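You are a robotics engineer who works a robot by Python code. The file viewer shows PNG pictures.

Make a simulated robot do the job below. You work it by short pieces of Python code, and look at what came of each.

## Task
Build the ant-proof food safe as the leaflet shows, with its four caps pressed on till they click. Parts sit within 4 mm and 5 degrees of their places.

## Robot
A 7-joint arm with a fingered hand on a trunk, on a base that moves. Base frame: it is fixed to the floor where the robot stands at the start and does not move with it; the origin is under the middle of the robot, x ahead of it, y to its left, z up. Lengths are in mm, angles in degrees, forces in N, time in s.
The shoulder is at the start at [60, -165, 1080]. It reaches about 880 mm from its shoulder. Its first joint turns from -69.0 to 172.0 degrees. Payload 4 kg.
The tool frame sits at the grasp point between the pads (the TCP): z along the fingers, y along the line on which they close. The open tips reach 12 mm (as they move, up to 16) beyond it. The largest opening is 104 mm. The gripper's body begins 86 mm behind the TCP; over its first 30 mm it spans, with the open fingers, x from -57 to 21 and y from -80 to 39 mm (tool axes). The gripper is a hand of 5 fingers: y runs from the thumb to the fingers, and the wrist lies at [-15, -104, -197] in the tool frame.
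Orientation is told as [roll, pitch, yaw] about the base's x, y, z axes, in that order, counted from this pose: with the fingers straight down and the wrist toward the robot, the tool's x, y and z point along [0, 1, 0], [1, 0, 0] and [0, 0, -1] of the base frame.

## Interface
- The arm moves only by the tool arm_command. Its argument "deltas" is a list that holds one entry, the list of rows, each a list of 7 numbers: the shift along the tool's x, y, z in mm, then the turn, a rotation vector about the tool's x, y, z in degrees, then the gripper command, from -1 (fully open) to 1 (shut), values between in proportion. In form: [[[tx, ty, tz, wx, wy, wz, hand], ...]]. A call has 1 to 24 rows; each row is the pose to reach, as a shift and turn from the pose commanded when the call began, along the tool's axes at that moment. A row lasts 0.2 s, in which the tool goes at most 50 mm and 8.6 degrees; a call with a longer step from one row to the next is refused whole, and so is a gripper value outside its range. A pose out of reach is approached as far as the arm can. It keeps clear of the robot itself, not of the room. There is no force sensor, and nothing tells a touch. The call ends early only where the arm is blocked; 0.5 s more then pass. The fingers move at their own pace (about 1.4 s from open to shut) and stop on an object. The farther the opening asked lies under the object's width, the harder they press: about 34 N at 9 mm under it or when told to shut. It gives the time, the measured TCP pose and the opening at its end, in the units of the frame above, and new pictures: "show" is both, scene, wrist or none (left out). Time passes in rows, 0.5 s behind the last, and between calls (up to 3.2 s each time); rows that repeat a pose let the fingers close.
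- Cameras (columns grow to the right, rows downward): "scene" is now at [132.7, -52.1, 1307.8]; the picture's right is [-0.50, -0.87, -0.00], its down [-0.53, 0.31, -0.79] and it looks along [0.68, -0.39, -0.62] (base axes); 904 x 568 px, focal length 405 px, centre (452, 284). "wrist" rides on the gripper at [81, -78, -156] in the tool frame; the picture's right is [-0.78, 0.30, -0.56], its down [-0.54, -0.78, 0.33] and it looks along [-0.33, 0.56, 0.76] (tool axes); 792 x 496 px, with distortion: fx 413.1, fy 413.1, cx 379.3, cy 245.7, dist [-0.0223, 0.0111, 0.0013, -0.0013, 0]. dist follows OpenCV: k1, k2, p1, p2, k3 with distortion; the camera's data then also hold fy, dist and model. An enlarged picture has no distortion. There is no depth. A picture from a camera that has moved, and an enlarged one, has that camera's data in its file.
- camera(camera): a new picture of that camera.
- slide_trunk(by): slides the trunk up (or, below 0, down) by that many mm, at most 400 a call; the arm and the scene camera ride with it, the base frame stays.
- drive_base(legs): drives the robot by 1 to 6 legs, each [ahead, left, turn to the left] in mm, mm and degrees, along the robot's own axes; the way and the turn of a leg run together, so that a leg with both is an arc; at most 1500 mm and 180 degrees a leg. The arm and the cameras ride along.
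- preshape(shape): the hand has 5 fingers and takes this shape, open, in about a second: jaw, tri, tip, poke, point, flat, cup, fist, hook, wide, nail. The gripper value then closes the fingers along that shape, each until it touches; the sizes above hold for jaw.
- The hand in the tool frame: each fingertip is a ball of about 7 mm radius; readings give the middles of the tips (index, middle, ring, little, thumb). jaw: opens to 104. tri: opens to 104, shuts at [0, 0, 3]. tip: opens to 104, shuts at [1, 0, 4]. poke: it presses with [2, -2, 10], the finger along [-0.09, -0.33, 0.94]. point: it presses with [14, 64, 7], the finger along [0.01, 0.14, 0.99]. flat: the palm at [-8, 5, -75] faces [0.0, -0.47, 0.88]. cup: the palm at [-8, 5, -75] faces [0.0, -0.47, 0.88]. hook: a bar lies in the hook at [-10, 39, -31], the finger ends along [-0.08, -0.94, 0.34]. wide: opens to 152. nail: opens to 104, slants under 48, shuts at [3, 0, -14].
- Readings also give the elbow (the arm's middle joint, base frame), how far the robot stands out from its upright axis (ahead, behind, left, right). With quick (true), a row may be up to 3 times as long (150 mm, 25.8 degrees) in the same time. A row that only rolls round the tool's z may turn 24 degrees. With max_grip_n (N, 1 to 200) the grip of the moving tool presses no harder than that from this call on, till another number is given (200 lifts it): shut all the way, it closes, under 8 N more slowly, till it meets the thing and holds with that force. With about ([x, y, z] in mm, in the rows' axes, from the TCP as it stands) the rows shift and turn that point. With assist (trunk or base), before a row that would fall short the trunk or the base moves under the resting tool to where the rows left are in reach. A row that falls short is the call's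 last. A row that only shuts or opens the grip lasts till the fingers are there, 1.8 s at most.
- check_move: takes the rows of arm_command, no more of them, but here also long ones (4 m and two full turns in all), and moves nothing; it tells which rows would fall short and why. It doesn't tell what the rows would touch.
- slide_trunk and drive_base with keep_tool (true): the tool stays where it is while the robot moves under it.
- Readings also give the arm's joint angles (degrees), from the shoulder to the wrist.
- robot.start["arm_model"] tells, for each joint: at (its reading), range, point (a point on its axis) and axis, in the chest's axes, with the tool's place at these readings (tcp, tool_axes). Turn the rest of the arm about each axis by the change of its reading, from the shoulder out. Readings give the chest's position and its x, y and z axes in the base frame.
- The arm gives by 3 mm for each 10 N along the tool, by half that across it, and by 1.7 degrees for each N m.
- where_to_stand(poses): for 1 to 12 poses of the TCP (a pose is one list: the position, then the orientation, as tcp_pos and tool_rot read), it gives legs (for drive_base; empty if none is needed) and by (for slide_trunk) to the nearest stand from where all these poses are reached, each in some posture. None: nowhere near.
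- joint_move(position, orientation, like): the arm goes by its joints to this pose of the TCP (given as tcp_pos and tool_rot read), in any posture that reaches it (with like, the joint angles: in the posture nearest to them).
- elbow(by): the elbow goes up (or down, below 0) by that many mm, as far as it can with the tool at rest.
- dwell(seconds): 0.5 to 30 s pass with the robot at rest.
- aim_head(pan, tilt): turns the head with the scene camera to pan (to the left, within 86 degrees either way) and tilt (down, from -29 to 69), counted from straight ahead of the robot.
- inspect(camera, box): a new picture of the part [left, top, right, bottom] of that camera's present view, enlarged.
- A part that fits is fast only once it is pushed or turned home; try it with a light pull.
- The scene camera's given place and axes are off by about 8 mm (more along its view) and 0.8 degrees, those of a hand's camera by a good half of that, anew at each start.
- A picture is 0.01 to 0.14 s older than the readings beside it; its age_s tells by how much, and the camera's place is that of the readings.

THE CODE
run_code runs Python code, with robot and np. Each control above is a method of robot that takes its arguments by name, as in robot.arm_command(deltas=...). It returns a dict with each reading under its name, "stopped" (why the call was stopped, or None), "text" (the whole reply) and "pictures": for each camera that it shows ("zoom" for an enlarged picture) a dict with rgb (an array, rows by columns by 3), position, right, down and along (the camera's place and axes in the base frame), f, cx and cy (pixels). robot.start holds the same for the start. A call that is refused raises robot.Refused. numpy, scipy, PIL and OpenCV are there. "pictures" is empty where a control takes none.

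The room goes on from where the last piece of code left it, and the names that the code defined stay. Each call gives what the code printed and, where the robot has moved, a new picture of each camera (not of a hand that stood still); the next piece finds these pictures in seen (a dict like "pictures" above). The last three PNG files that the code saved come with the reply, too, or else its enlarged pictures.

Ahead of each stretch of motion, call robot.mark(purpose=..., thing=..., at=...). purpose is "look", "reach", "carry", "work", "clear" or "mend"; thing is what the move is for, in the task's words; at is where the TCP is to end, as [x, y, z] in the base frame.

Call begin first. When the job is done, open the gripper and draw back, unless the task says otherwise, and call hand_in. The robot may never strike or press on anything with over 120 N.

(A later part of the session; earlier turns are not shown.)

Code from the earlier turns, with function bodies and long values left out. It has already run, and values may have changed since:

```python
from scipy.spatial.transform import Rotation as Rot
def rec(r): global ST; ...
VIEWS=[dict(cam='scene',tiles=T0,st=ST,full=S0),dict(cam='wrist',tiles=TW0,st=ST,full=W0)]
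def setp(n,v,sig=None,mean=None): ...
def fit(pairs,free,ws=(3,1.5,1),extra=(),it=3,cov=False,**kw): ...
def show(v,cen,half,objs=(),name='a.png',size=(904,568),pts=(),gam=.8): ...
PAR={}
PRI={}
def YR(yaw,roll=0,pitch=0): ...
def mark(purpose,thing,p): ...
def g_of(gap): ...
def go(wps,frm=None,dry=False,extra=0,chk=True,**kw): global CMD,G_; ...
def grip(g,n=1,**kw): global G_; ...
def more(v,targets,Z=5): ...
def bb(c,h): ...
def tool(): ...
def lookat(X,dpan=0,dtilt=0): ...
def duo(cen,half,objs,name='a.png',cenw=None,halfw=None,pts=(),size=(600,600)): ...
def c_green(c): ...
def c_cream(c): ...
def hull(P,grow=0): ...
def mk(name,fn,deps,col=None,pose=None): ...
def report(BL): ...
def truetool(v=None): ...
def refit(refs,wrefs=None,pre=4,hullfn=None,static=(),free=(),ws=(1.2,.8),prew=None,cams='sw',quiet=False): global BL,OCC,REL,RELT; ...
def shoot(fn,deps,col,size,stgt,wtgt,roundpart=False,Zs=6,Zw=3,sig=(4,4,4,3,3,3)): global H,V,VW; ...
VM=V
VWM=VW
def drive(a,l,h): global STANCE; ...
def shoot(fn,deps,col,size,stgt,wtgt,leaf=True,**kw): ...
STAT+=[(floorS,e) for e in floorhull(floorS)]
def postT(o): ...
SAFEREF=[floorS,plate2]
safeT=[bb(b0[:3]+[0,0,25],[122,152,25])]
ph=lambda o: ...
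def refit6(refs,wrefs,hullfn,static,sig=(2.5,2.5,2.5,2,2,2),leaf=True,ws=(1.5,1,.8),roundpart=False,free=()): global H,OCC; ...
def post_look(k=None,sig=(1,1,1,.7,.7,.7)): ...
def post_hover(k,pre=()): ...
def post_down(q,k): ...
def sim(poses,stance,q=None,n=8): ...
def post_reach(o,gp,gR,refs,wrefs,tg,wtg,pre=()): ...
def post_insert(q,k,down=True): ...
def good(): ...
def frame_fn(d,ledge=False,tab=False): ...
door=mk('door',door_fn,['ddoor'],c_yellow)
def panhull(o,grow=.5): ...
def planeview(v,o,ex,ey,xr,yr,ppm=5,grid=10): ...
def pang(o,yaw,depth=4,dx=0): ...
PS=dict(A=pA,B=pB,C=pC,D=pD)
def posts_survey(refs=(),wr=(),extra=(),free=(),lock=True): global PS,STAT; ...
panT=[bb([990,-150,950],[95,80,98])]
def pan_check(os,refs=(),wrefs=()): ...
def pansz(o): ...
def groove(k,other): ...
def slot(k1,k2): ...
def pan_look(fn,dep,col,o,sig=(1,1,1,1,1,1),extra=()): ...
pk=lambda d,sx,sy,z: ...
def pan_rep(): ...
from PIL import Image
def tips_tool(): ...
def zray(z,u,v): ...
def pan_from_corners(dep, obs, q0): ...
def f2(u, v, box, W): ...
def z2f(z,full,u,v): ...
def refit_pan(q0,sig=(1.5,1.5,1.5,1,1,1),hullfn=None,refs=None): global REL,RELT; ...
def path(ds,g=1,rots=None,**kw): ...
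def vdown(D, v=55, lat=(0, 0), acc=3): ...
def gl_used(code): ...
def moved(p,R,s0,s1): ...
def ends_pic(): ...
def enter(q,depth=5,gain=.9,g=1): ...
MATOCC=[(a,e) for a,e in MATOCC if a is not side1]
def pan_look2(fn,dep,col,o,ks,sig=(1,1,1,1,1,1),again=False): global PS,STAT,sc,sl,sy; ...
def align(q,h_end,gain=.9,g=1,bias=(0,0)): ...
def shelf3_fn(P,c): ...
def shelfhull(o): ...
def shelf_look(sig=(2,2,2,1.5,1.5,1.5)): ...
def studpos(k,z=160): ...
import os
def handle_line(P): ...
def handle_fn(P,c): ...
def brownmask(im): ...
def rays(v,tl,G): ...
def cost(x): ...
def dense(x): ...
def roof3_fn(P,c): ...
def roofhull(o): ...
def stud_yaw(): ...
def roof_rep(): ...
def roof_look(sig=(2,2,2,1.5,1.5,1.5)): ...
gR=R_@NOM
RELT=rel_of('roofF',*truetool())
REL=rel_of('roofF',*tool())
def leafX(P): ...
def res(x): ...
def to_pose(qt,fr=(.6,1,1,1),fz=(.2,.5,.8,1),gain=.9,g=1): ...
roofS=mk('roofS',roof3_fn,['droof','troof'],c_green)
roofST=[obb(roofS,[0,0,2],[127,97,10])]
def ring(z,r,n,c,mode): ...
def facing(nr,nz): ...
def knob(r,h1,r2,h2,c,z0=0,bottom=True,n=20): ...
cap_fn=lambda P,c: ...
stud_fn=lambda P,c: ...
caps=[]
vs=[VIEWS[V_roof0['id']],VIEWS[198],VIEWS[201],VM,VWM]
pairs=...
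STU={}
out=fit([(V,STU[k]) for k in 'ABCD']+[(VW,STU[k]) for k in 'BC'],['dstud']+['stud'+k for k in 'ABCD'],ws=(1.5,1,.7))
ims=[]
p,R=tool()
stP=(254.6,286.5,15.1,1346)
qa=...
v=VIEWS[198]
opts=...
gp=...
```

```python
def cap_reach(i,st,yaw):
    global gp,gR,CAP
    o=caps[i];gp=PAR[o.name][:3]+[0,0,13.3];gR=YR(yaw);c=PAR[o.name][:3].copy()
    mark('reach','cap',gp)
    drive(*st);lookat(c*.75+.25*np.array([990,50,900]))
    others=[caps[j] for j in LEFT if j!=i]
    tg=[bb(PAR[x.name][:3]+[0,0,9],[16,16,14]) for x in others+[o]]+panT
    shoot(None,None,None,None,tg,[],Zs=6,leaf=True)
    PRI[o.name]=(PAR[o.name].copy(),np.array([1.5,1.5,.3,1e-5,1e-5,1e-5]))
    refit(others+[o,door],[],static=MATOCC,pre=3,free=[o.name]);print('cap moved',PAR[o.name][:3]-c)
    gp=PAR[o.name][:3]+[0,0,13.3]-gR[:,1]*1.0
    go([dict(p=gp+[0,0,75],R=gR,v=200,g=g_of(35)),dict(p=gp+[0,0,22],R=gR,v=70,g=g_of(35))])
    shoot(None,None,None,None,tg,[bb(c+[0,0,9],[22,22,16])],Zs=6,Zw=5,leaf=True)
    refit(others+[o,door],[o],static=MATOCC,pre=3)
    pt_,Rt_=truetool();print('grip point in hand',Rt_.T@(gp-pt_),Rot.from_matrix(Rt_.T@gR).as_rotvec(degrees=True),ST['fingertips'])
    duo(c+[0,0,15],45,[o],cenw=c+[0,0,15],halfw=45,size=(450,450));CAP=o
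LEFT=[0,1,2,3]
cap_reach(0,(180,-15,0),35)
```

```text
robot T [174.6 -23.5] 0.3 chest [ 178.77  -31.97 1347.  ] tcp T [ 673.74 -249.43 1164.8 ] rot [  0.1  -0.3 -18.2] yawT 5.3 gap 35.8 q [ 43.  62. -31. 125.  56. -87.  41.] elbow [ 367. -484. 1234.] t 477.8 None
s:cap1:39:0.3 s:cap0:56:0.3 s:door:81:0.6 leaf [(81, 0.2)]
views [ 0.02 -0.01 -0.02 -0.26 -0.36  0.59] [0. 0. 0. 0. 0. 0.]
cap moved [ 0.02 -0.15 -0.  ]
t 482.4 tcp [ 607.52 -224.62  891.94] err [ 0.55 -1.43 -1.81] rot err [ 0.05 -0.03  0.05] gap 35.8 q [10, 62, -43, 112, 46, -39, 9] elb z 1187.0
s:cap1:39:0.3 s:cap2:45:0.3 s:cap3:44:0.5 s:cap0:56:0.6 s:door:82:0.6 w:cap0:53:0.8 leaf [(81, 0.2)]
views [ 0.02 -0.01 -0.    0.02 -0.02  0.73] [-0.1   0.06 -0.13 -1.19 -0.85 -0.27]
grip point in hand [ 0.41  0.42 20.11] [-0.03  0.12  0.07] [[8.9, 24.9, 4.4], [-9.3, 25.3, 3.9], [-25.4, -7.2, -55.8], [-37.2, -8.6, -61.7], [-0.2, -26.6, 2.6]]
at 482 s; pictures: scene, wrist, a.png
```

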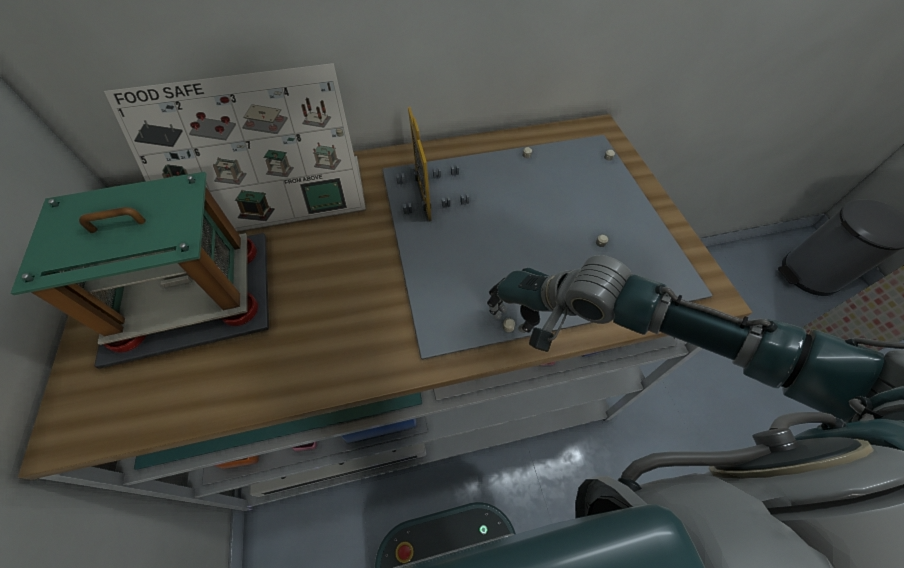

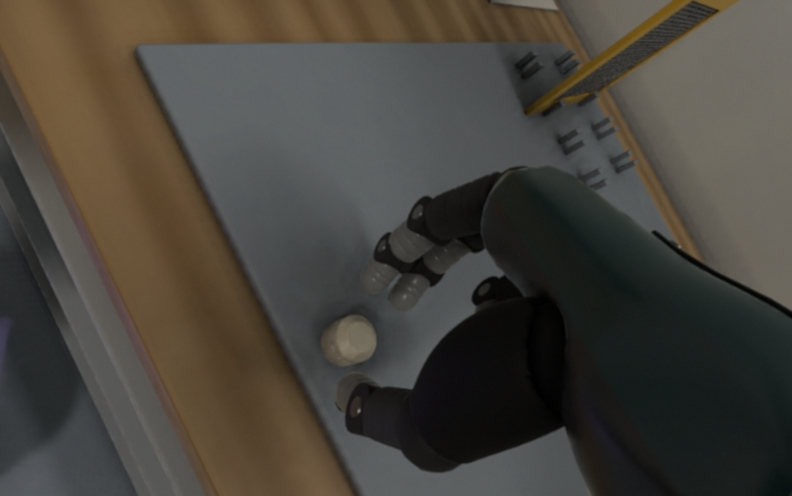

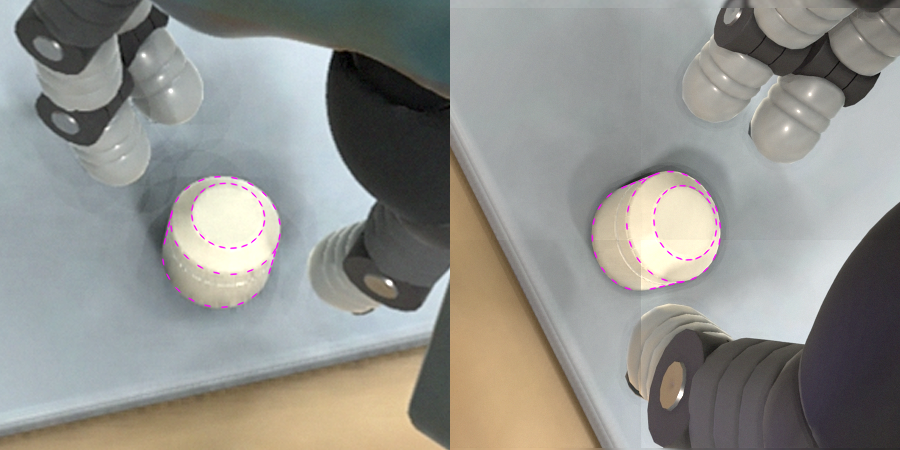

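```python
PRI['dcap']=(PAR['dcap'].copy(),np.full(4,.5))
refit([caps[j] for j in LEFT]+[door],[CAP],static=MATOCC,pre=2,free=['dcap']);print(PAR['dcap']);PRI['dcap']=(PAR['dcap'].copy(),np.full(4,.1))
def caphull(o):
    R,t=o.RT();r,h1,r2,h2=PAR['dcap'];a=np.arange(12)*np.pi/6;e=np.c_[np.cos(a),np.sin(a),np.zeros(12)]
    return [hull(np.vstack([e*r,e*r+[0,0,h1],e*r2+[0,0,h2]])@R.T+t,.5)]
capsz=[bb([0,0,9],[18,18,16])]
def cap_pick(i,k):
    global REL,RELT
    pt_,Rt_=truetool();d=gp-pt_
    path([[d[0]*.6,d[1]*.6,d[2]*.25],[d[0],d[1],d[2]*.6],[d[0],d[1],d[2]*.9],d],g=g_of(35))
    grip(1,max_grip_n=22)
    LEFT.remove(i)
    Rw,t=CAP.RT();RELT=(Rt_.T@Rw,Rt_.T@(t-gp));REL=RELT
    mark('carry','cap',PAR['stud'+k][:3]+[0,0,13])
    path(vdown(30,60),g=1);print(ST['fingertips'],ST['finger_gap'])
    shoot(cap_fn,['dcap'],c_cream,capsz,[bb(PAR[caps[j].name][:3]+[0,0,9],[16,16,14]) for j in LEFT]+panT,[],Zs=6,Zw=5,roundpart=True)
    q=refit6([caps[j] for j in LEFT]+[door],[],caphull,MATOCC,(1.5,1.5,1.5,1e-5,3,3),roundpart=True)
    c=H.RT()[1];duo(c+[0,0,10],30,[H],cenw=c+[0,0,10],halfw=30,size=(450,450));return q
q=cap_pick(0,'B')
```

```text
s:cap0:56:0.5 s:cap1:43:0.4 s:cap2:48:0.2 s:cap3:45:0.4 s:door:81:0.5 w:cap0:53:0.8 leaf [(81, 0.2)]
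views [ 0.02 -0.01 -0.    0.03 -0.06  0.72] [-0.11  0.09 -0.15 -1.3  -0.86  0.06]
[10.89 14.99  7.14 18.75]
t 483.7 moved [  1.43   0.52 -18.73] gap 35.8 stopped None
gap 13.3 tips [[8.7, 11.5, 4.4], [-8.4, 11.6, 3.8], [-25.4, -7.0, -56.9], [-36.8, -8.5, -62.4], [0.4, -15.9, 3.2]] tcp [ 608.93 -224.14  873.1 ] None
t 486.5 moved [-2.13 -0.47 31.45] gap 10.5 stopped None
[[9.3, 8.8, 5.0], [-8.3, 13.0, 4.1], [-24.3, -5.5, -65.9], [-36.6, -5.3, -71.6], [0.7, -13.5, 2.2]] 10.5
views [ 0.01 -0.01 -0.01  0.08 -0.23  0.68] [0. 0. 0. 0. 0. 0.]
search [ 1.73  0.26 -2.42  0.    4.71  1.83] 0.46
s:cap1:29:0.5 s:cap2:46:0.3 s:cap3:45:0.3 s:door:82:0.6 s:h91:40:0.4 w:h91:32:0.7 leaf [(81, 0.2)]
views [ 0.01 -0.01 -0.01  0.06 -0.25  0.67] [ 0.02 -0.01  0.01 -0.05 -0.27  1.19]
part [ 608.69 -224.11  887.79   -0.04   -2.38    6.35] sd [0.68 0.41 1.36 0.   0.39 0.44] in hand [-0.54  0.92 15.9 ] moved [-0.58 -0.09  2.6 ] [6.62 1.47 0.  ]
at 486 s; pictures: scene, wrist, a.png
```

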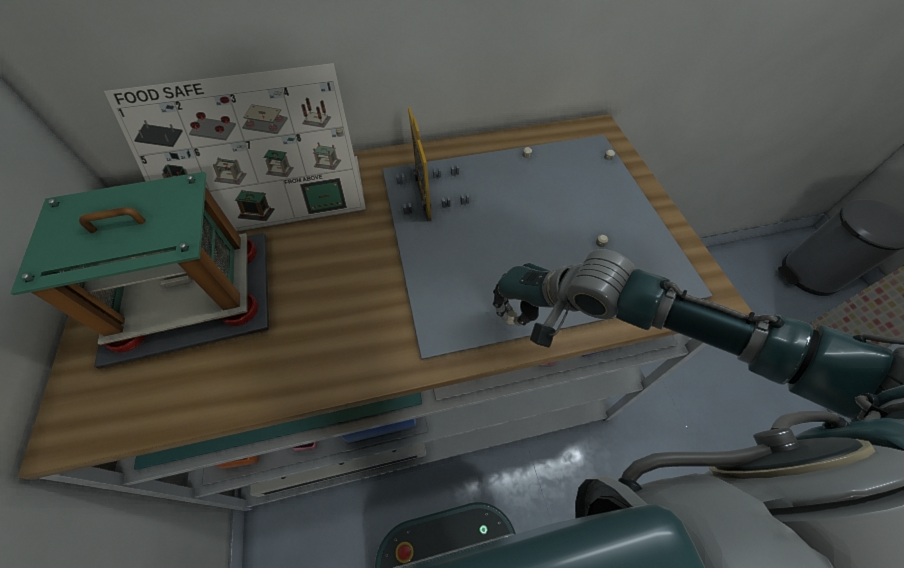

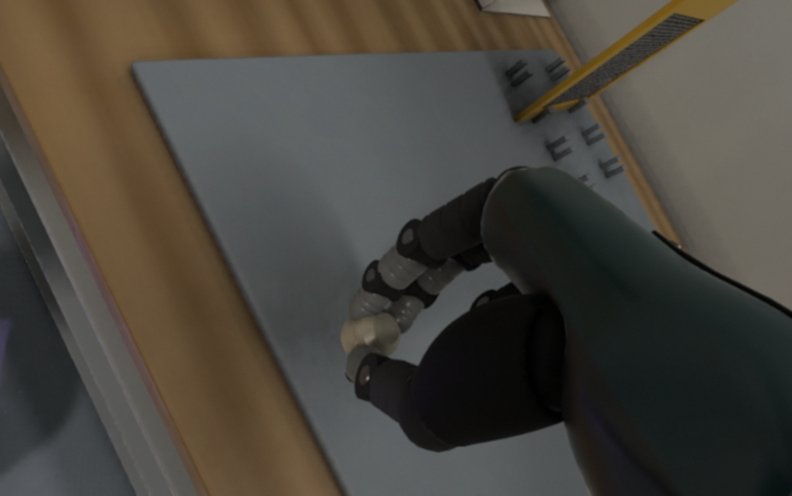

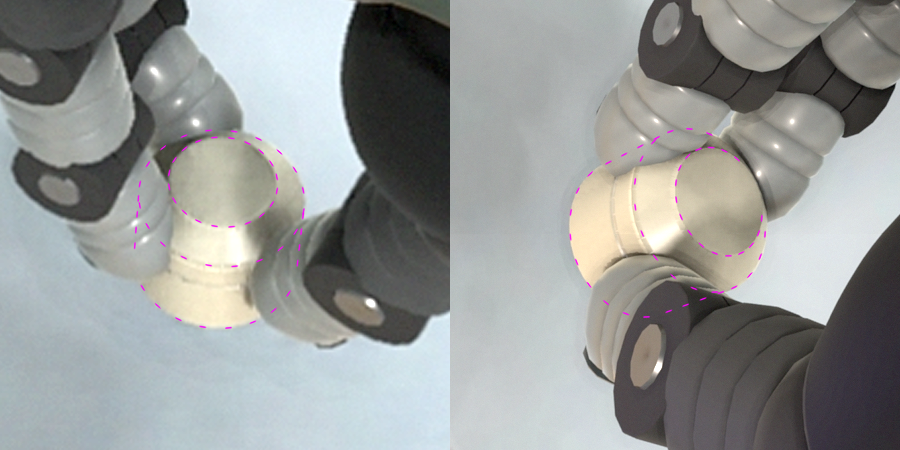

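```python
path([[0,0,2],[0,0,5],[0,0,8]],g=1,max_grip_n=8);print(ST['fingertips'],ST['finger_gap'])
def cap_inhand(sig=(1.5,1.5,1.5,1e-5,3,3)):
    shoot(cap_fn,['dcap'],c_cream,capsz,[bb(PAR[caps[j].name][:3]+[0,0,9],[16,16,14]) for j in LEFT]+panT,[],Zs=6,Zw=5,roundpart=True)
    q=refit6([caps[j] for j in LEFT]+[door],[],caphull,MATOCC,sig,roundpart=True)
    c=H.RT()[1];duo(c+[0,0,10],30,[H],cenw=c+[0,0,10],halfw=30,size=(450,450));return q
q=cap_inhand()
```

```text
t 487.6 moved [ 2.59 -1.2   6.97] gap 12.1 stopped None
[[9.3, 8.8, 5.0], [-8.3, 13.0, 4.1], [-24.3, -5.5, -65.9], [-36.6, -5.3, -71.6], [-0.4, -15.0, 2.1]] 12.1
views [-0.   -0.01 -0.01  0.02 -0.36  0.63] [0. 0. 0. 0. 0. 0.]
search [ 0.66 -0.46 -1.5   0.    0.73  2.59] 0.52
s:cap2:46:0.3 s:cap3:45:0.3 s:door:82:0.6 s:h92:41:0.3 w:h92:34:0.6 leaf [(81, 0.2)]
views [-0.   -0.01 -0.01  0.01 -0.39  0.62] [-0.01 -0.07  0.02 -0.37 -0.06  1.13]
part [ 611.23 -225.5   894.27   -0.08   -1.45    5.06] sd [0.66 0.42 1.34 0.   0.37 0.4 ] in hand [-0.95  1.2  16.07] moved [-0.41  0.28  0.17] [-1.61 -0.06  0.02]
at 488 s; pictures: scene, wrist, a.png
```

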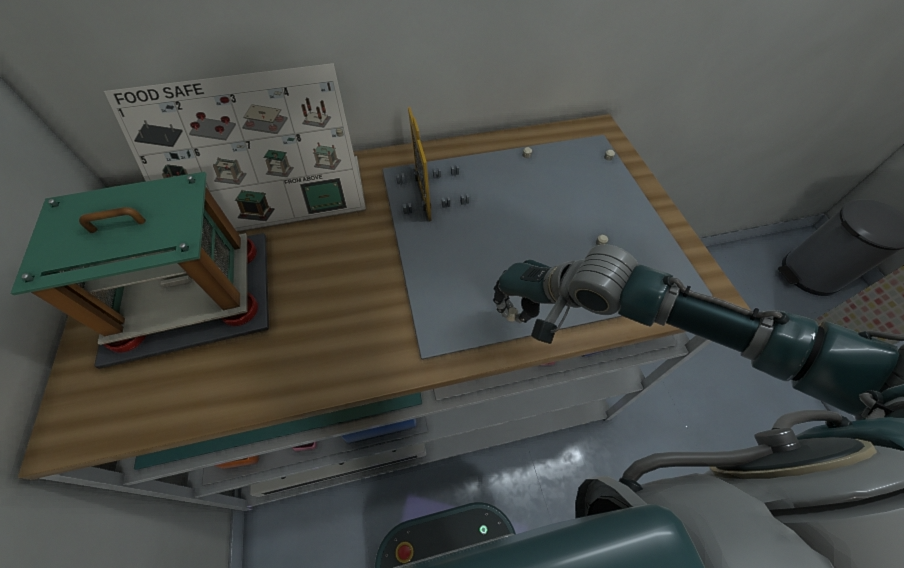

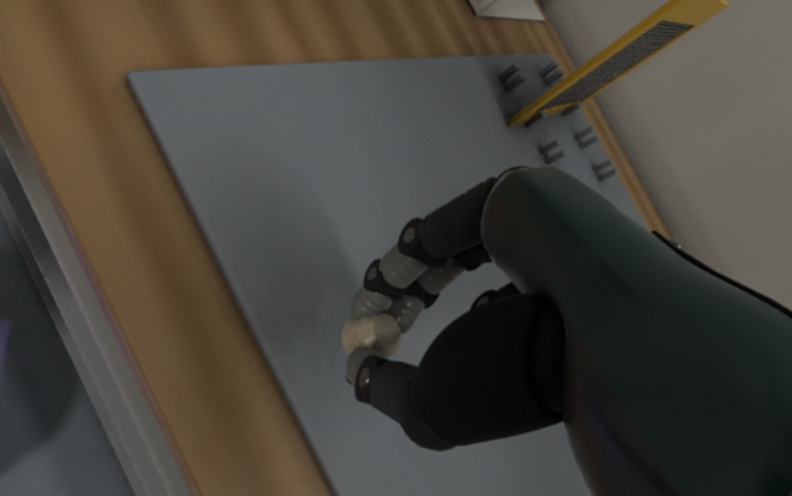

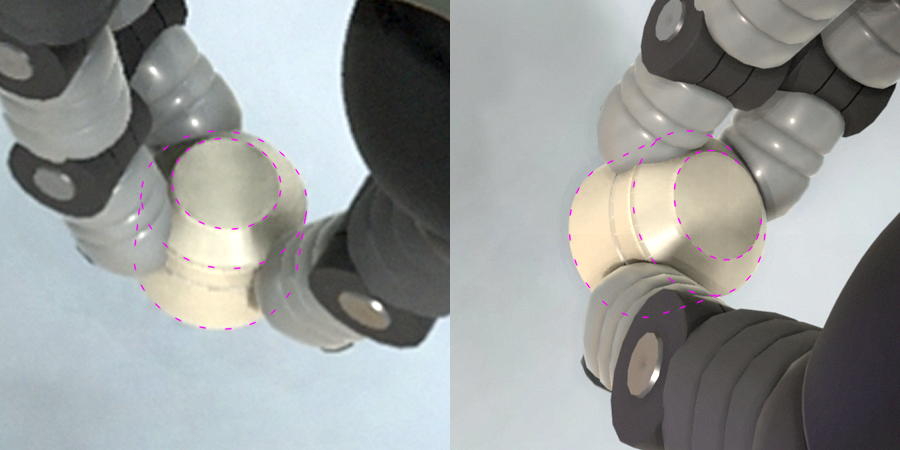

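```python
drive(250,205,15);lookat([800,300,1050]);print(ST['fingertips'],ST['finger_gap'])
def cap_tool(t,yaw):
    """tool pose that holds the cap upright with its bottom centre at t; the hand keeps about this yaw"""
    Rr,tr=REL;zc=Rr[:,2];R=YR(yaw);v=R@zc;ax=np.cross(v,[0,0,1]);R=Rot.from_rotvec(ax/np.linalg.norm(ax)*np.arcsin(np.linalg.norm(ax))).as_matrix()@R
    return dict(p=np.array(t,float)-R@tr,R=R)
def cap_look(k,sig=(1,1,1,1e-5,2,2),pic=True):
    s_=PAR['stud'+k][:3]
    others=[STU[j] for j in 'ABCD' if j not in DONE]+[DONE[j] for j in DONE]
    shoot(cap_fn,['dcap'],c_cream,capsz,safeT+roofST+[bb(s_+[0,0,5],[20,20,12])],[bb(s_+[0,0,5],[28,28,12])],Zs=6,Zw=5,roundpart=True)
    more(VW,roofST,2.2)
    q=refit6(SAFEREF+[PS['A'],PS['B'],roofS]+others,[roofS]+others,caphull,STAT,sig,roundpart=True)
    R,t=H.RT();print('cap - stud foot',(t-s_).round(2),'tilt',np.degrees(R[:2,2]).round(1),'gap',ST['finger_gap'])
    if pic: duo(s_+[0,0,15],30,[H,STU[k],roofS],cenw=s_+[0,0,15],halfw=30,size=(500,500))
    return q
DONE={}
s_=PAR['studB'][:3]
if ST['finger_gap']>8:
    p,R=tool()
    go([dict(p=[730,150,1060],R=YR(70),v=170),dict(p=[742,195,1135],R=YR(80),v=150),dict(cap_tool(s_+[0,0,48],85),v=110),dict(cap_tool(s_+[0,0,20],85),v=45)])
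    q=cap_look('B',(1.5,1.5,1.5,1e-5,3,3))
```

```text
robot T [248.6 203.7] 15.2 chest [ 253.54  200.86 1347.8 ] tcp T [718.38 119.13 913.4 ] rot [ 0.1  0.  26.4] yawT 49.9 gap 12.2 q [ 12.  64. -42. 115.  48. -41.  10.] elbow [ 473. -218. 1192.] t 489.8 None
[[9.3, 8.8, 5.0], [-9.8, 13.2, 4.4], [-24.3, -5.5, -65.9], [-36.6, -5.3, -71.6], [-0.4, -15.0, 2.1]] 12.2
t 494.6 tcp [ 746.14  266.79 1103.49] err [-2.06  0.44 -0.56] rot err [ 0.06  0.08 -0.24] gap 11.7 q [47, 46, -44, 112, 80, -70, -21] elb z 1187.7
views [-0.    0.01 -0.    0.12 -0.12  0.25] [ 0.03  0.03  0.07  1.88 -1.18 -0.57]
search [-0.19 -1.21  0.24 -0.   -4.03 -1.47] 0.47
s:floorS:71:0.1 s:plate2:51:0.2 s:postA246:29:0.2 s:postB246:16:0.2 s:roofS:144:0.4 s:studA:28:0.4 s:studB:15:0.1 s:studD:26:0.5 w:roofS:96:0.7 w:studA:22:1.0 w:studB:10:0.6 s:h93:27:0.4 w:h93:37:0.8 leaf [(38, 0.2), (2, 0.7)]
views [-0.    0.01 -0.    0.11 -0.13  0.25] [ 0.09  0.07  0.07  1.65 -0.66 -0.76]
part [ 749.23  268.75 1090.28   49.62   -2.9    -2.89] sd [0.17 0.15 0.2  0.   0.41 0.35] in hand [-1.86  0.13 15.29] moved [-0.91 -1.07 -0.78] [-0.49 -4.05 -0.32]
cap - stud foot [-0.57 -0.65 23.23] tilt [-4.1 -0.3] gap 11.7
at 495 s; pictures: scene, wrist, a.png
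```

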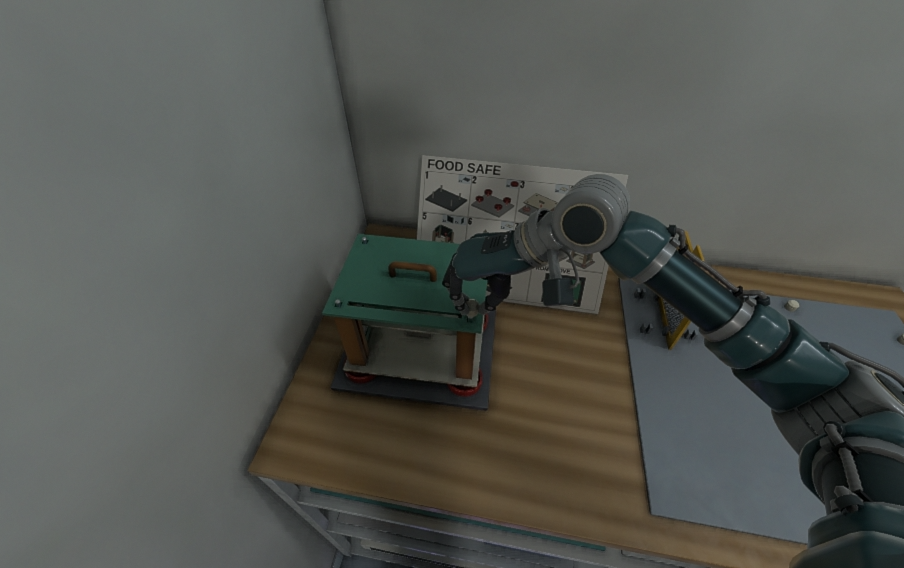

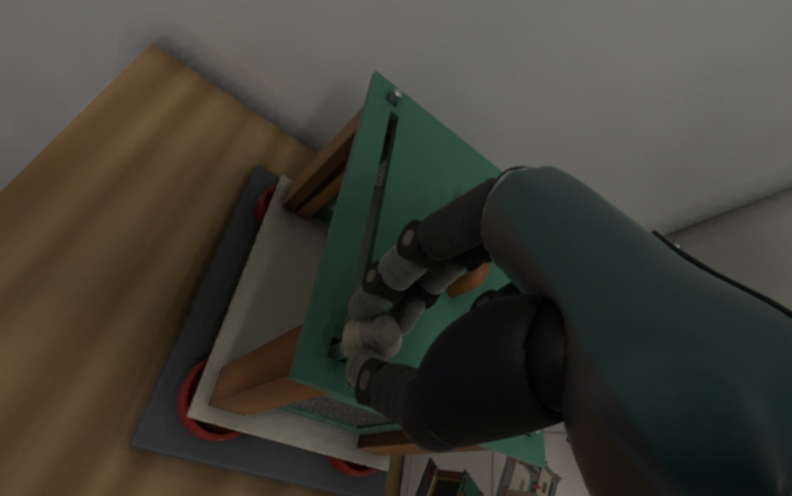

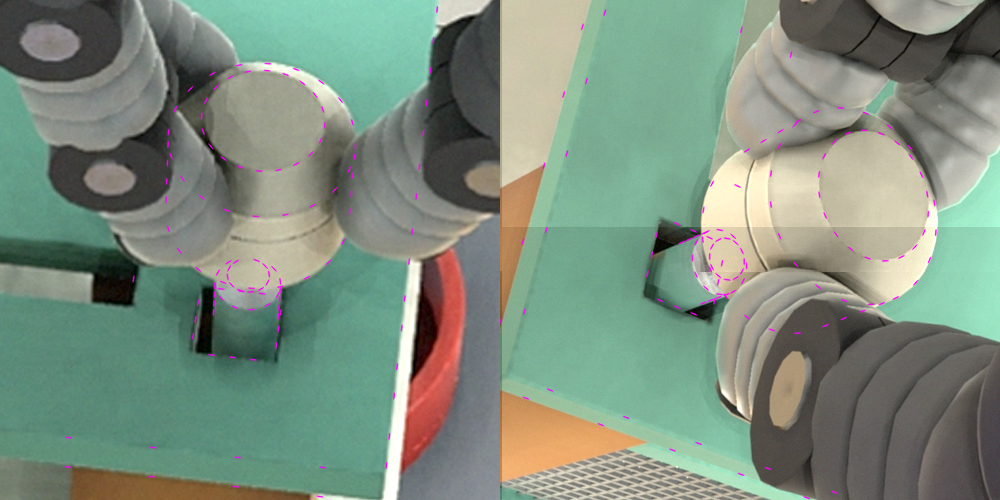

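```python
def cap_to(k,h,gain=.9,tg=.85):
    Rn,tn=H.RT();s_=PAR['stud'+k][:3];v=Rn[:,2];dR=np.degrees(np.cross(v,[0,0,1]))*tg
    pt=truetool()[0];d=s_+[0,0,h]-tn;d[:2]*=gain;d=d+Rot.from_rotvec(dR,degrees=True).apply(pt-tn)-(pt-tn)
    fr=(.45,.85,1,1,1);fz=(.15,.4,.65,.87,1)
    return path([[d[0]*a,d[1]*a,d[2]*z] for a,z in zip(fr,fz)],rots=[dR*a for a in fr],g=1)
cap_to('B',12.5)
q=cap_look('B')
```

```text
t 496.1 moved [ 3.4  -0.09 -9.69] gap 11.7 stopped None
views [ 0.    0.01  0.    0.18 -0.11  0.24] [ 0.09 -0.09  0.1   1.32 -1.07 -0.06]
search [ 0.2   0.06 -0.28  0.    0.09  0.25] 0.5
s:floorS:60:0.2 s:plate2:49:0.2 s:postA246:28:0.2 s:postB246:15:0.2 s:roofS:141:0.4 s:studA:28:0.3 s:studD:26:0.6 w:roofS:87:0.4 w:studA:21:1.3 w:studC:2:0.2 s:h94:25:0.3 w:h94:37:0.7 leaf [(38, 0.2), (1, 1.3)]
views [ 0.    0.01 -0.    0.18 -0.13  0.24] [ 0.09 -0.04  0.1   1.06 -1.02  0.05]
part [ 750.72  268.92 1080.21   50.05   -0.3    -0.59] sd [0.16 0.13 0.21 0.   0.38 0.33] in hand [-1.39 -0.07 14.53] moved [ 0.46 -0.21 -0.76] [-0.35  0.08 -0.02]
cap - stud foot [ 0.92 -0.48 13.16] tilt [-0.6 -0.3] gap 11.7
at 496 s; pictures: scene, wrist, a.png
```

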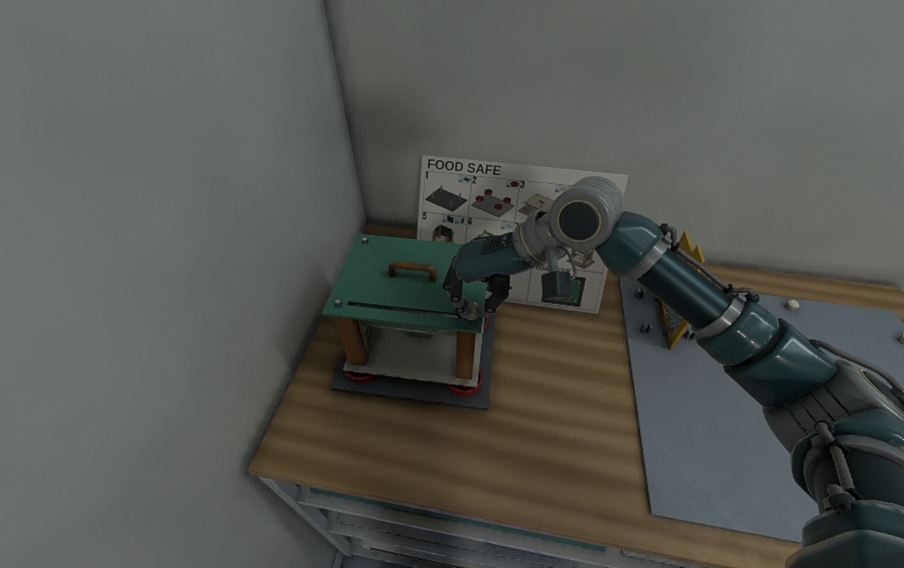

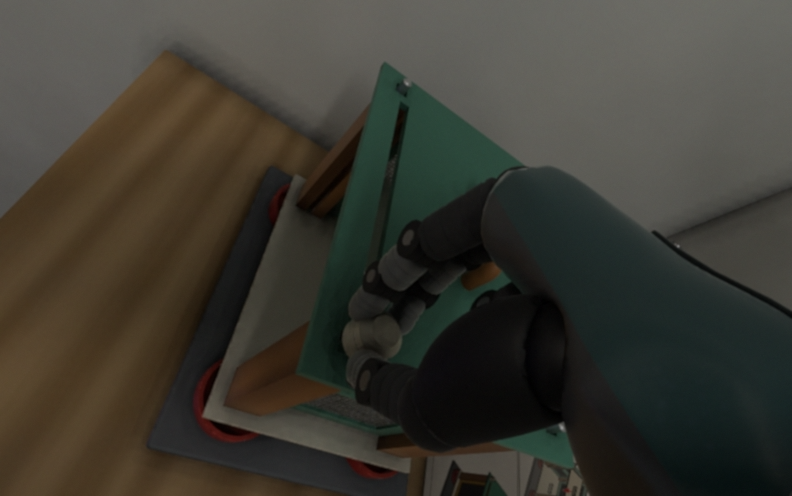

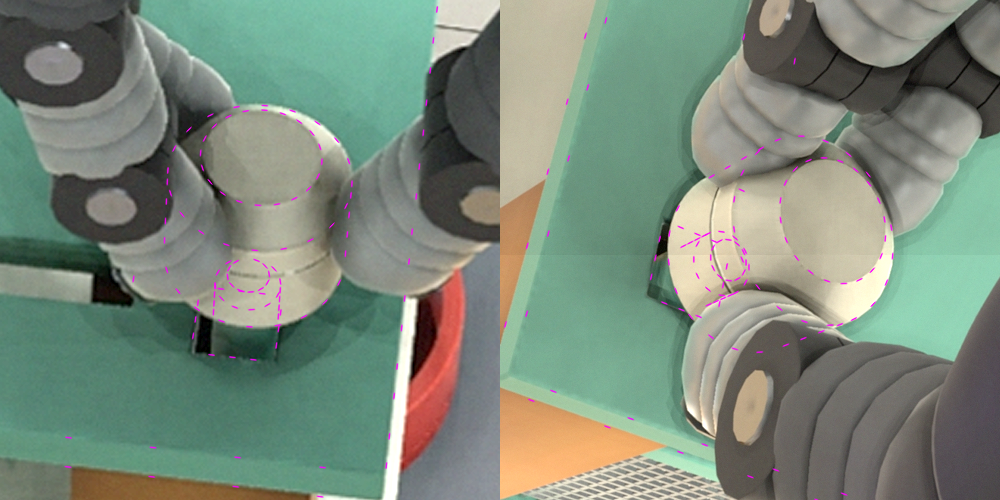

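```python
path([[-.55,.35,-1.2],[-.65,.4,-3],[-.65,.4,-5.5],[-.65,.4,-8.5]])
q=cap_look('B',(1,1,1.5,1e-5,2,2))
```

```text
t 497.1 moved [-1.51  0.38 -8.9 ] gap 11.6 stopped None
views [ 0.    0.   -0.    0.22 -0.02  0.12] [-0.02  0.02 -0.02  1.22 -1.78 -0.6 ]
search [ 0.61  0.25 -0.49 -0.   -0.68 -1.1 ] 0.46
s:floorS:71:0.1 s:plate2:47:0.2 s:postA246:29:0.2 s:postB246:15:0.3 s:roofS:133:0.4 s:studA:28:0.3 s:studD:25:0.5 w:roofS:81:0.4 w:studA:20:1.5 s:h95:24:0.3 w:h95:38:0.7 leaf [(39, 0.2), (1, 1.8)]
views [ 0.01  0.   -0.    0.24  0.04  0.12] [-0.1  -0.02 -0.04  1.46 -2.18 -0.96]
part [ 749.21  268.87 1072.49   50.07   -1.21    0.07] sd [0.17 0.15 0.23 0.   0.4  0.35] in hand [-1.63 -0.33 14.67] moved [-0.24 -0.25  0.14] [ 0.9  -0.33 -0.  ]
cap - stud foot [-0.59 -0.53  5.44] tilt [-0.9  0.8] gap 11.6
at 497 s; pictures: scene, wrist, a.png
```

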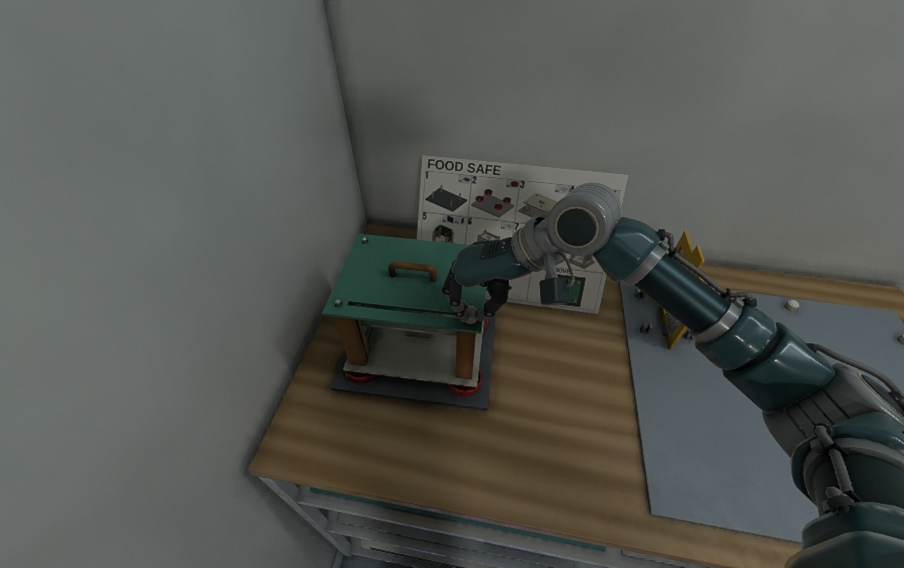

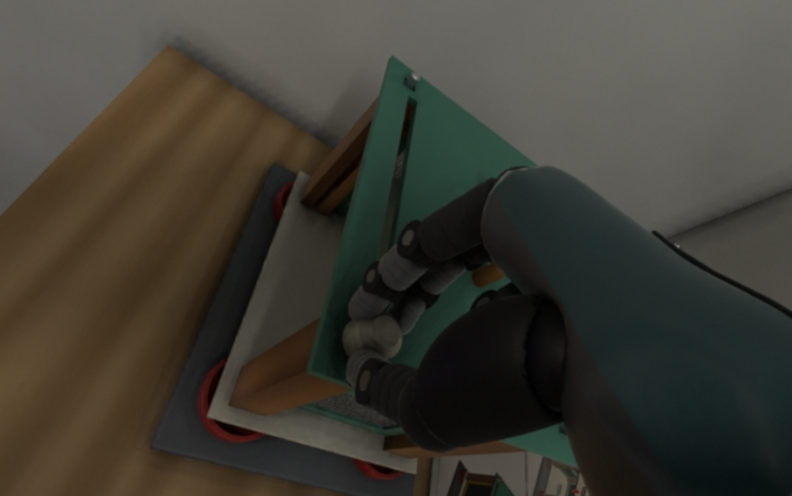

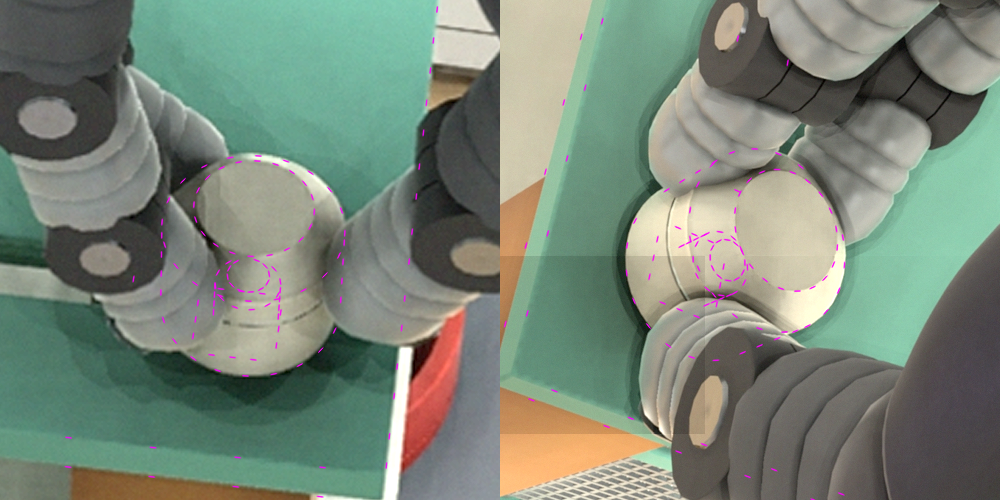

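```python
mark('work','cap',s_+[0,0,14])
path([[.3,.3,-2],[.4,.4,-4],[.4,.4,-6]])
q=cap_look('B',(1,1,1.5,1e-5,2,2));print(ST['fingertips'])
```

```text
t 497.9 moved [ 1.62  0.52 -3.88] gap 12.0 stopped None
views [ 0.   -0.03 -0.    0.78 -0.12  0.44] [ 0.04 -0.12  0.05  0.86 -2.13 -1.1 ]
search [ 0.59  0.44 -0.52  0.    0.41  1.09] 0.42
s:floorS:78:0.1 s:plate2:47:0.2 s:postA246:29:0.5 s:postB246:15:0.4 s:roofS:135:0.5 s:studA:28:0.3 s:studD:26:0.5 w:roofS:80:0.5 w:studA:20:0.9 s:h96:17:0.3 w:h96:34:0.6 leaf [(43, 0.2), (1, 2.2)]
views [ 0.   -0.03 -0.    0.81 -0.1   0.44] [ 0.   -0.13  0.04  0.91 -2.31 -1.21]
part [ 749.6   269.65 1068.34   50.05   -0.75    1.42] sd [0.2  0.16 0.25 0.   0.38 0.38] in hand [-1.41 -0.21 14.76] moved [0.22 0.12 0.09] [1.   1.24 0.14]
cap - stud foot [-0.2   0.25  1.29] tilt [0.3 1.6] gap 12.0
[[8.7, 7.7, 4.6], [-7.3, 14.5, 3.6], [-24.3, -5.5, -65.9], [-36.6, -5.3, -71.6], [0.1, -15.9, 2.3]]
at 498 s; pictures: scene, wrist, a.png
```

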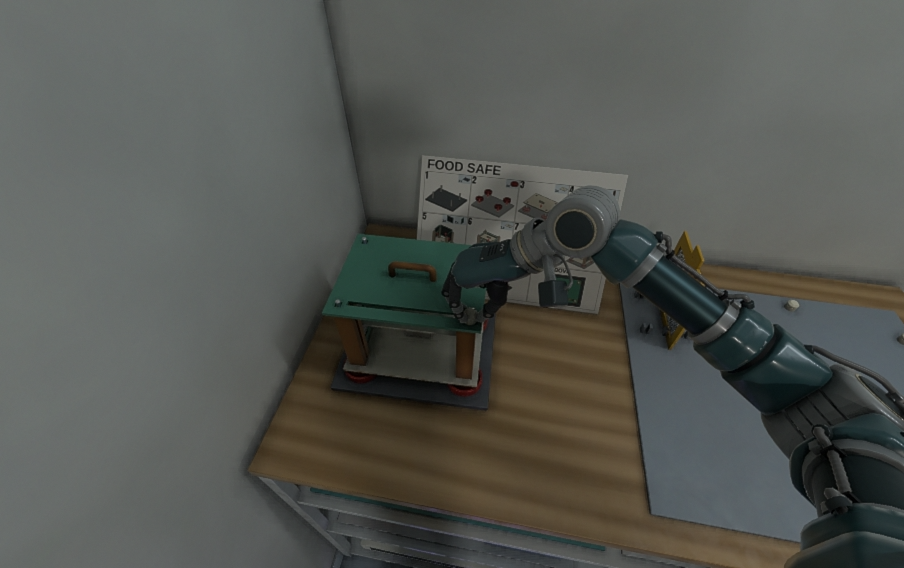

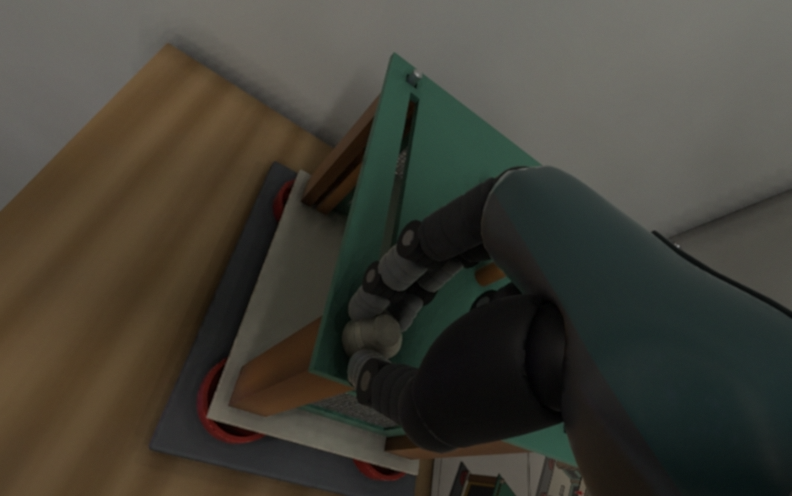

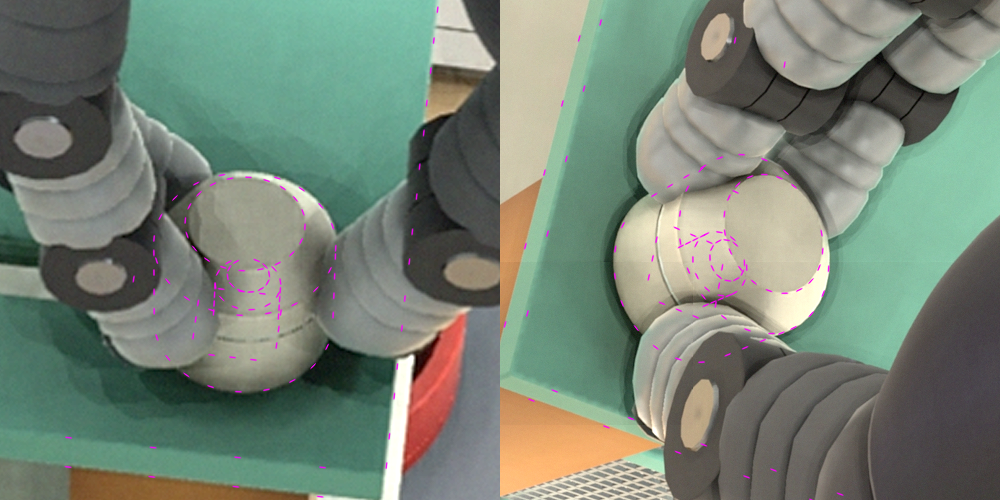

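```python
path([[0,0,-.5],[0,0,-2],[0,0,-3.5],[0,0,-5],[0,0,-5]],max_grip_n=20)
q=cap_look('B',(1,1,1.5,1e-5,2,2));print(ST['fingertips'])
```

```text
t 499.0 moved [-0.53  1.06 -1.71] gap 8.7 stopped None
views [-0.05 -0.04 -0.01  0.88 -0.96  0.3 ] [ 0.1  -0.13 -0.14  1.63 -0.49 -1.21]
search [ 0.16  0.17 -0.66 -0.   -1.42 -0.68] 0.39
s:floorS:77:0.2 s:plate2:48:0.4 s:postA246:29:0.3 s:postB246:15:0.6 s:roofS:132:0.6 s:studA:28:0.6 s:studD:24:0.5 w:roofS:77:0.5 w:studA:17:1.4 s:h97:17:0.9 w:h97:15:1.1 leaf [(43, 0.2)]
views [-0.06 -0.04 -0.01  0.83 -1.01  0.3 ] [ 0.26 -0.01 -0.19  0.88  1.78 -3.01]
part [ 753.92  269.59 1062.19   50.1    -2.68    1.93] sd [0.32 0.28 0.32 0.   0.62 0.83] in hand [-4.79  1.87 19.45] moved [-3.38  2.08  4.69] [ 2.09 -0.97  0.03]
cap - stud foot [ 4.12  0.19 -4.86] tilt [-0.8  3.2] gap 8.7
[[9.5, 6.7, 4.0], [-6.1, 13.1, 4.3], [-25.7, -4.2, -65.8], [-36.6, -5.3, -71.6], [0.1, -15.5, 2.8]]
at 499 s; pictures: scene, wrist, a.png
```

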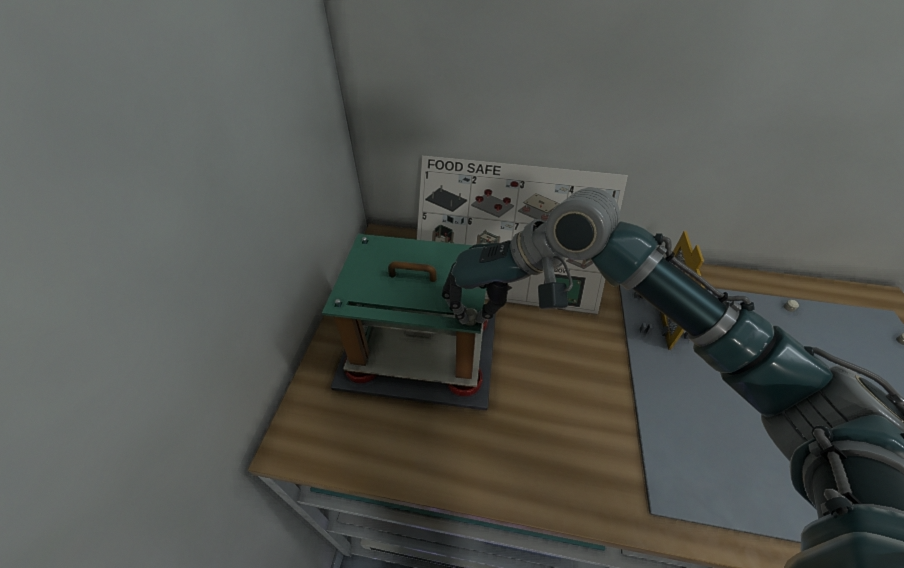

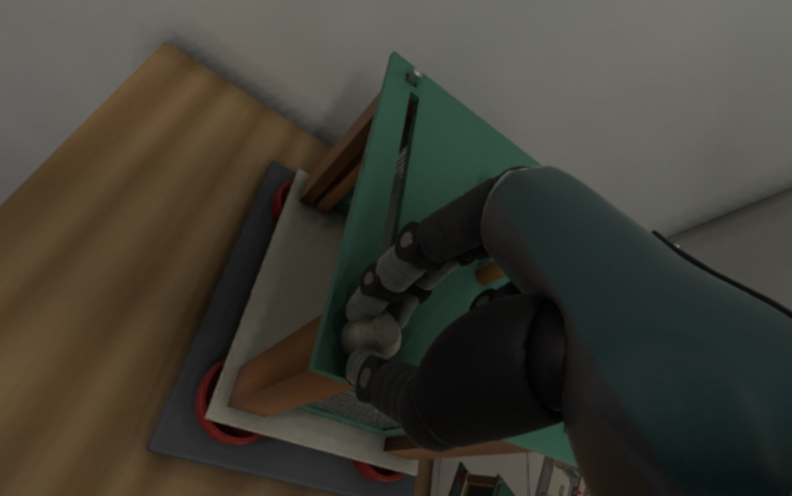

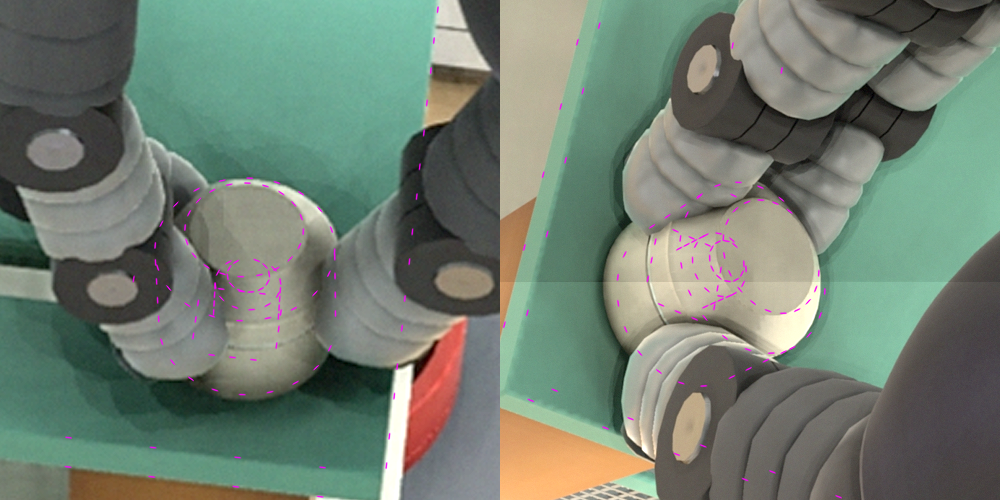

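```python
def cap_seat(k,new=False,z0=.5,pic=True,roof_free=False):
    """the cap on its stud: measures its height over the roof"""
    global H,roofN
    s_=PAR['stud'+k][:3]
    others=[STU[j] for j in 'ABCD' if j not in DONE and j!=k]+[DONE[j] for j in DONE if j!=k]
    if new:
        shoot(None,None,None,None,safeT+roofST+[bb(s_+[0,0,8],[20,20,16])],[bb(s_+[0,0,8],[28,28,16])],Zs=6,Zw=5);more(VW,roofST,2.2)
    n='seat%d'%len(PAR);setp(n,[s_[0],s_[1],s_[2]+z0,0,0,0],[.5,.5,2.5,1e-5,1,1]);o=mk(n,cap_fn,['dcap'],c_cream)
    m='roofN%d'%len(PAR);setp(m,PAR['roofS'],[.5,.5,1,.2,.4,.3]);roofN=mk(m,roof3_fn,['droof','troof'],c_green)
    for v in(V,VW): PAR['v%d'%v['id']]=np.zeros(6)
    st=[(a,e) for a,e in STAT if a is not roofS]+[(roofN,e) for e in roofhull(roofN)]+[(o,e) for e in caphull(o)]
    Hs=H;H=None
    refit(SAFEREF+[PS['A'],PS['B'],roofN,o],[roofN,o],static=st,pre=2.5,free=[n,m],ws=(1.5,1,.8))
    H=Hs
    R,t=roofN.RT();c=PAR[n][:3];zr=t[2]-(R[0,2]*(c[0]-t[0])+R[1,2]*(c[1]-t[1]))/R[2,2]
    print('cap',(c-s_).round(2),'tilt',PAR[n][4:].round(1),'roof there',(zr-s_[2]).round(2),'=> cap over roof',(c[2]-zr).round(2))
    if pic: duo(s_+[0,0,10],30,[o,roofN],cenw=s_+[0,0,10],halfw=30,size=(500,500))
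    return o
o=cap_seat('B')
```

```text
s:floorS:77:0.1 s:plate2:48:0.2 s:postA246:29:0.2 s:postB246:15:0.8 s:roofN491:132:0.4 s:seat490:16:0.4 w:roofN491:80:0.3 w:seat490:28:1.1 leaf [(43, 0.2), (1, 0.5)]
views [-0.   -0.02 -0.01  0.54 -0.22  0.38] [ 0.08 -0.05 -0.13  1.08 -0.71 -1.03]
cap [-0.26  0.12 -0.18] tilt [-1.2 -0.4] roof there -0.48 => cap over roof 0.31
at 499 s; pictures: a.png
```

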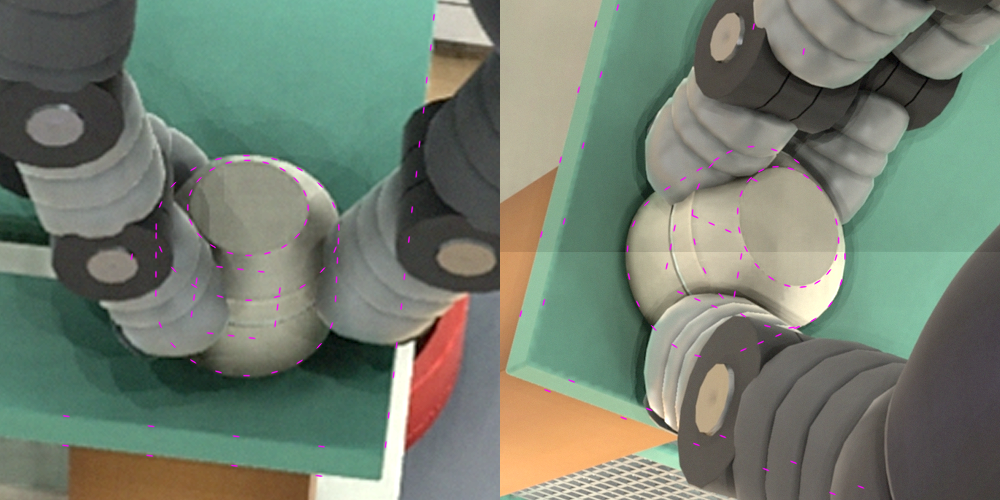

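```python
p0_=truetool()[0]
path([[0,0,2],[0,0,4.5],[0,0,7],[0,0,9]],max_grip_n=5)
o=cap_seat('B',new=True);print(truetool()[0]-p0_,ST['fingertips'])
```

```text
t 500.3 moved [0.21 0.37 3.25] gap 11.3 stopped None
s:floorS:63:0.1 s:plate2:47:0.2 s:postA246:29:0.2 s:postB246:15:2.9 s:roofN495:132:0.3 s:seat494:22:0.5 w:roofN495:79:0.3 w:seat494:29:0.6 leaf [(42, 0.2)]
views [ 0.01 -0.   -0.01  0.3  -0.02  0.25] [-0.08 -0.08 -0.01  0.25 -0.19 -0.25]
cap [-0.19  0.13 -0.19] tilt [-0.9  0. ] roof there -0.31 => cap over roof 0.12
[ 0.1  -0.19  1.78] [[9.4, 10.2, 3.7], [-8.2, 13.0, 3.6], [-25.7, -4.2, -65.8], [-36.6, -5.3, -71.6], [0.8, -16.0, 3.4]]
at 500 s; pictures: scene, wrist, a.png
```

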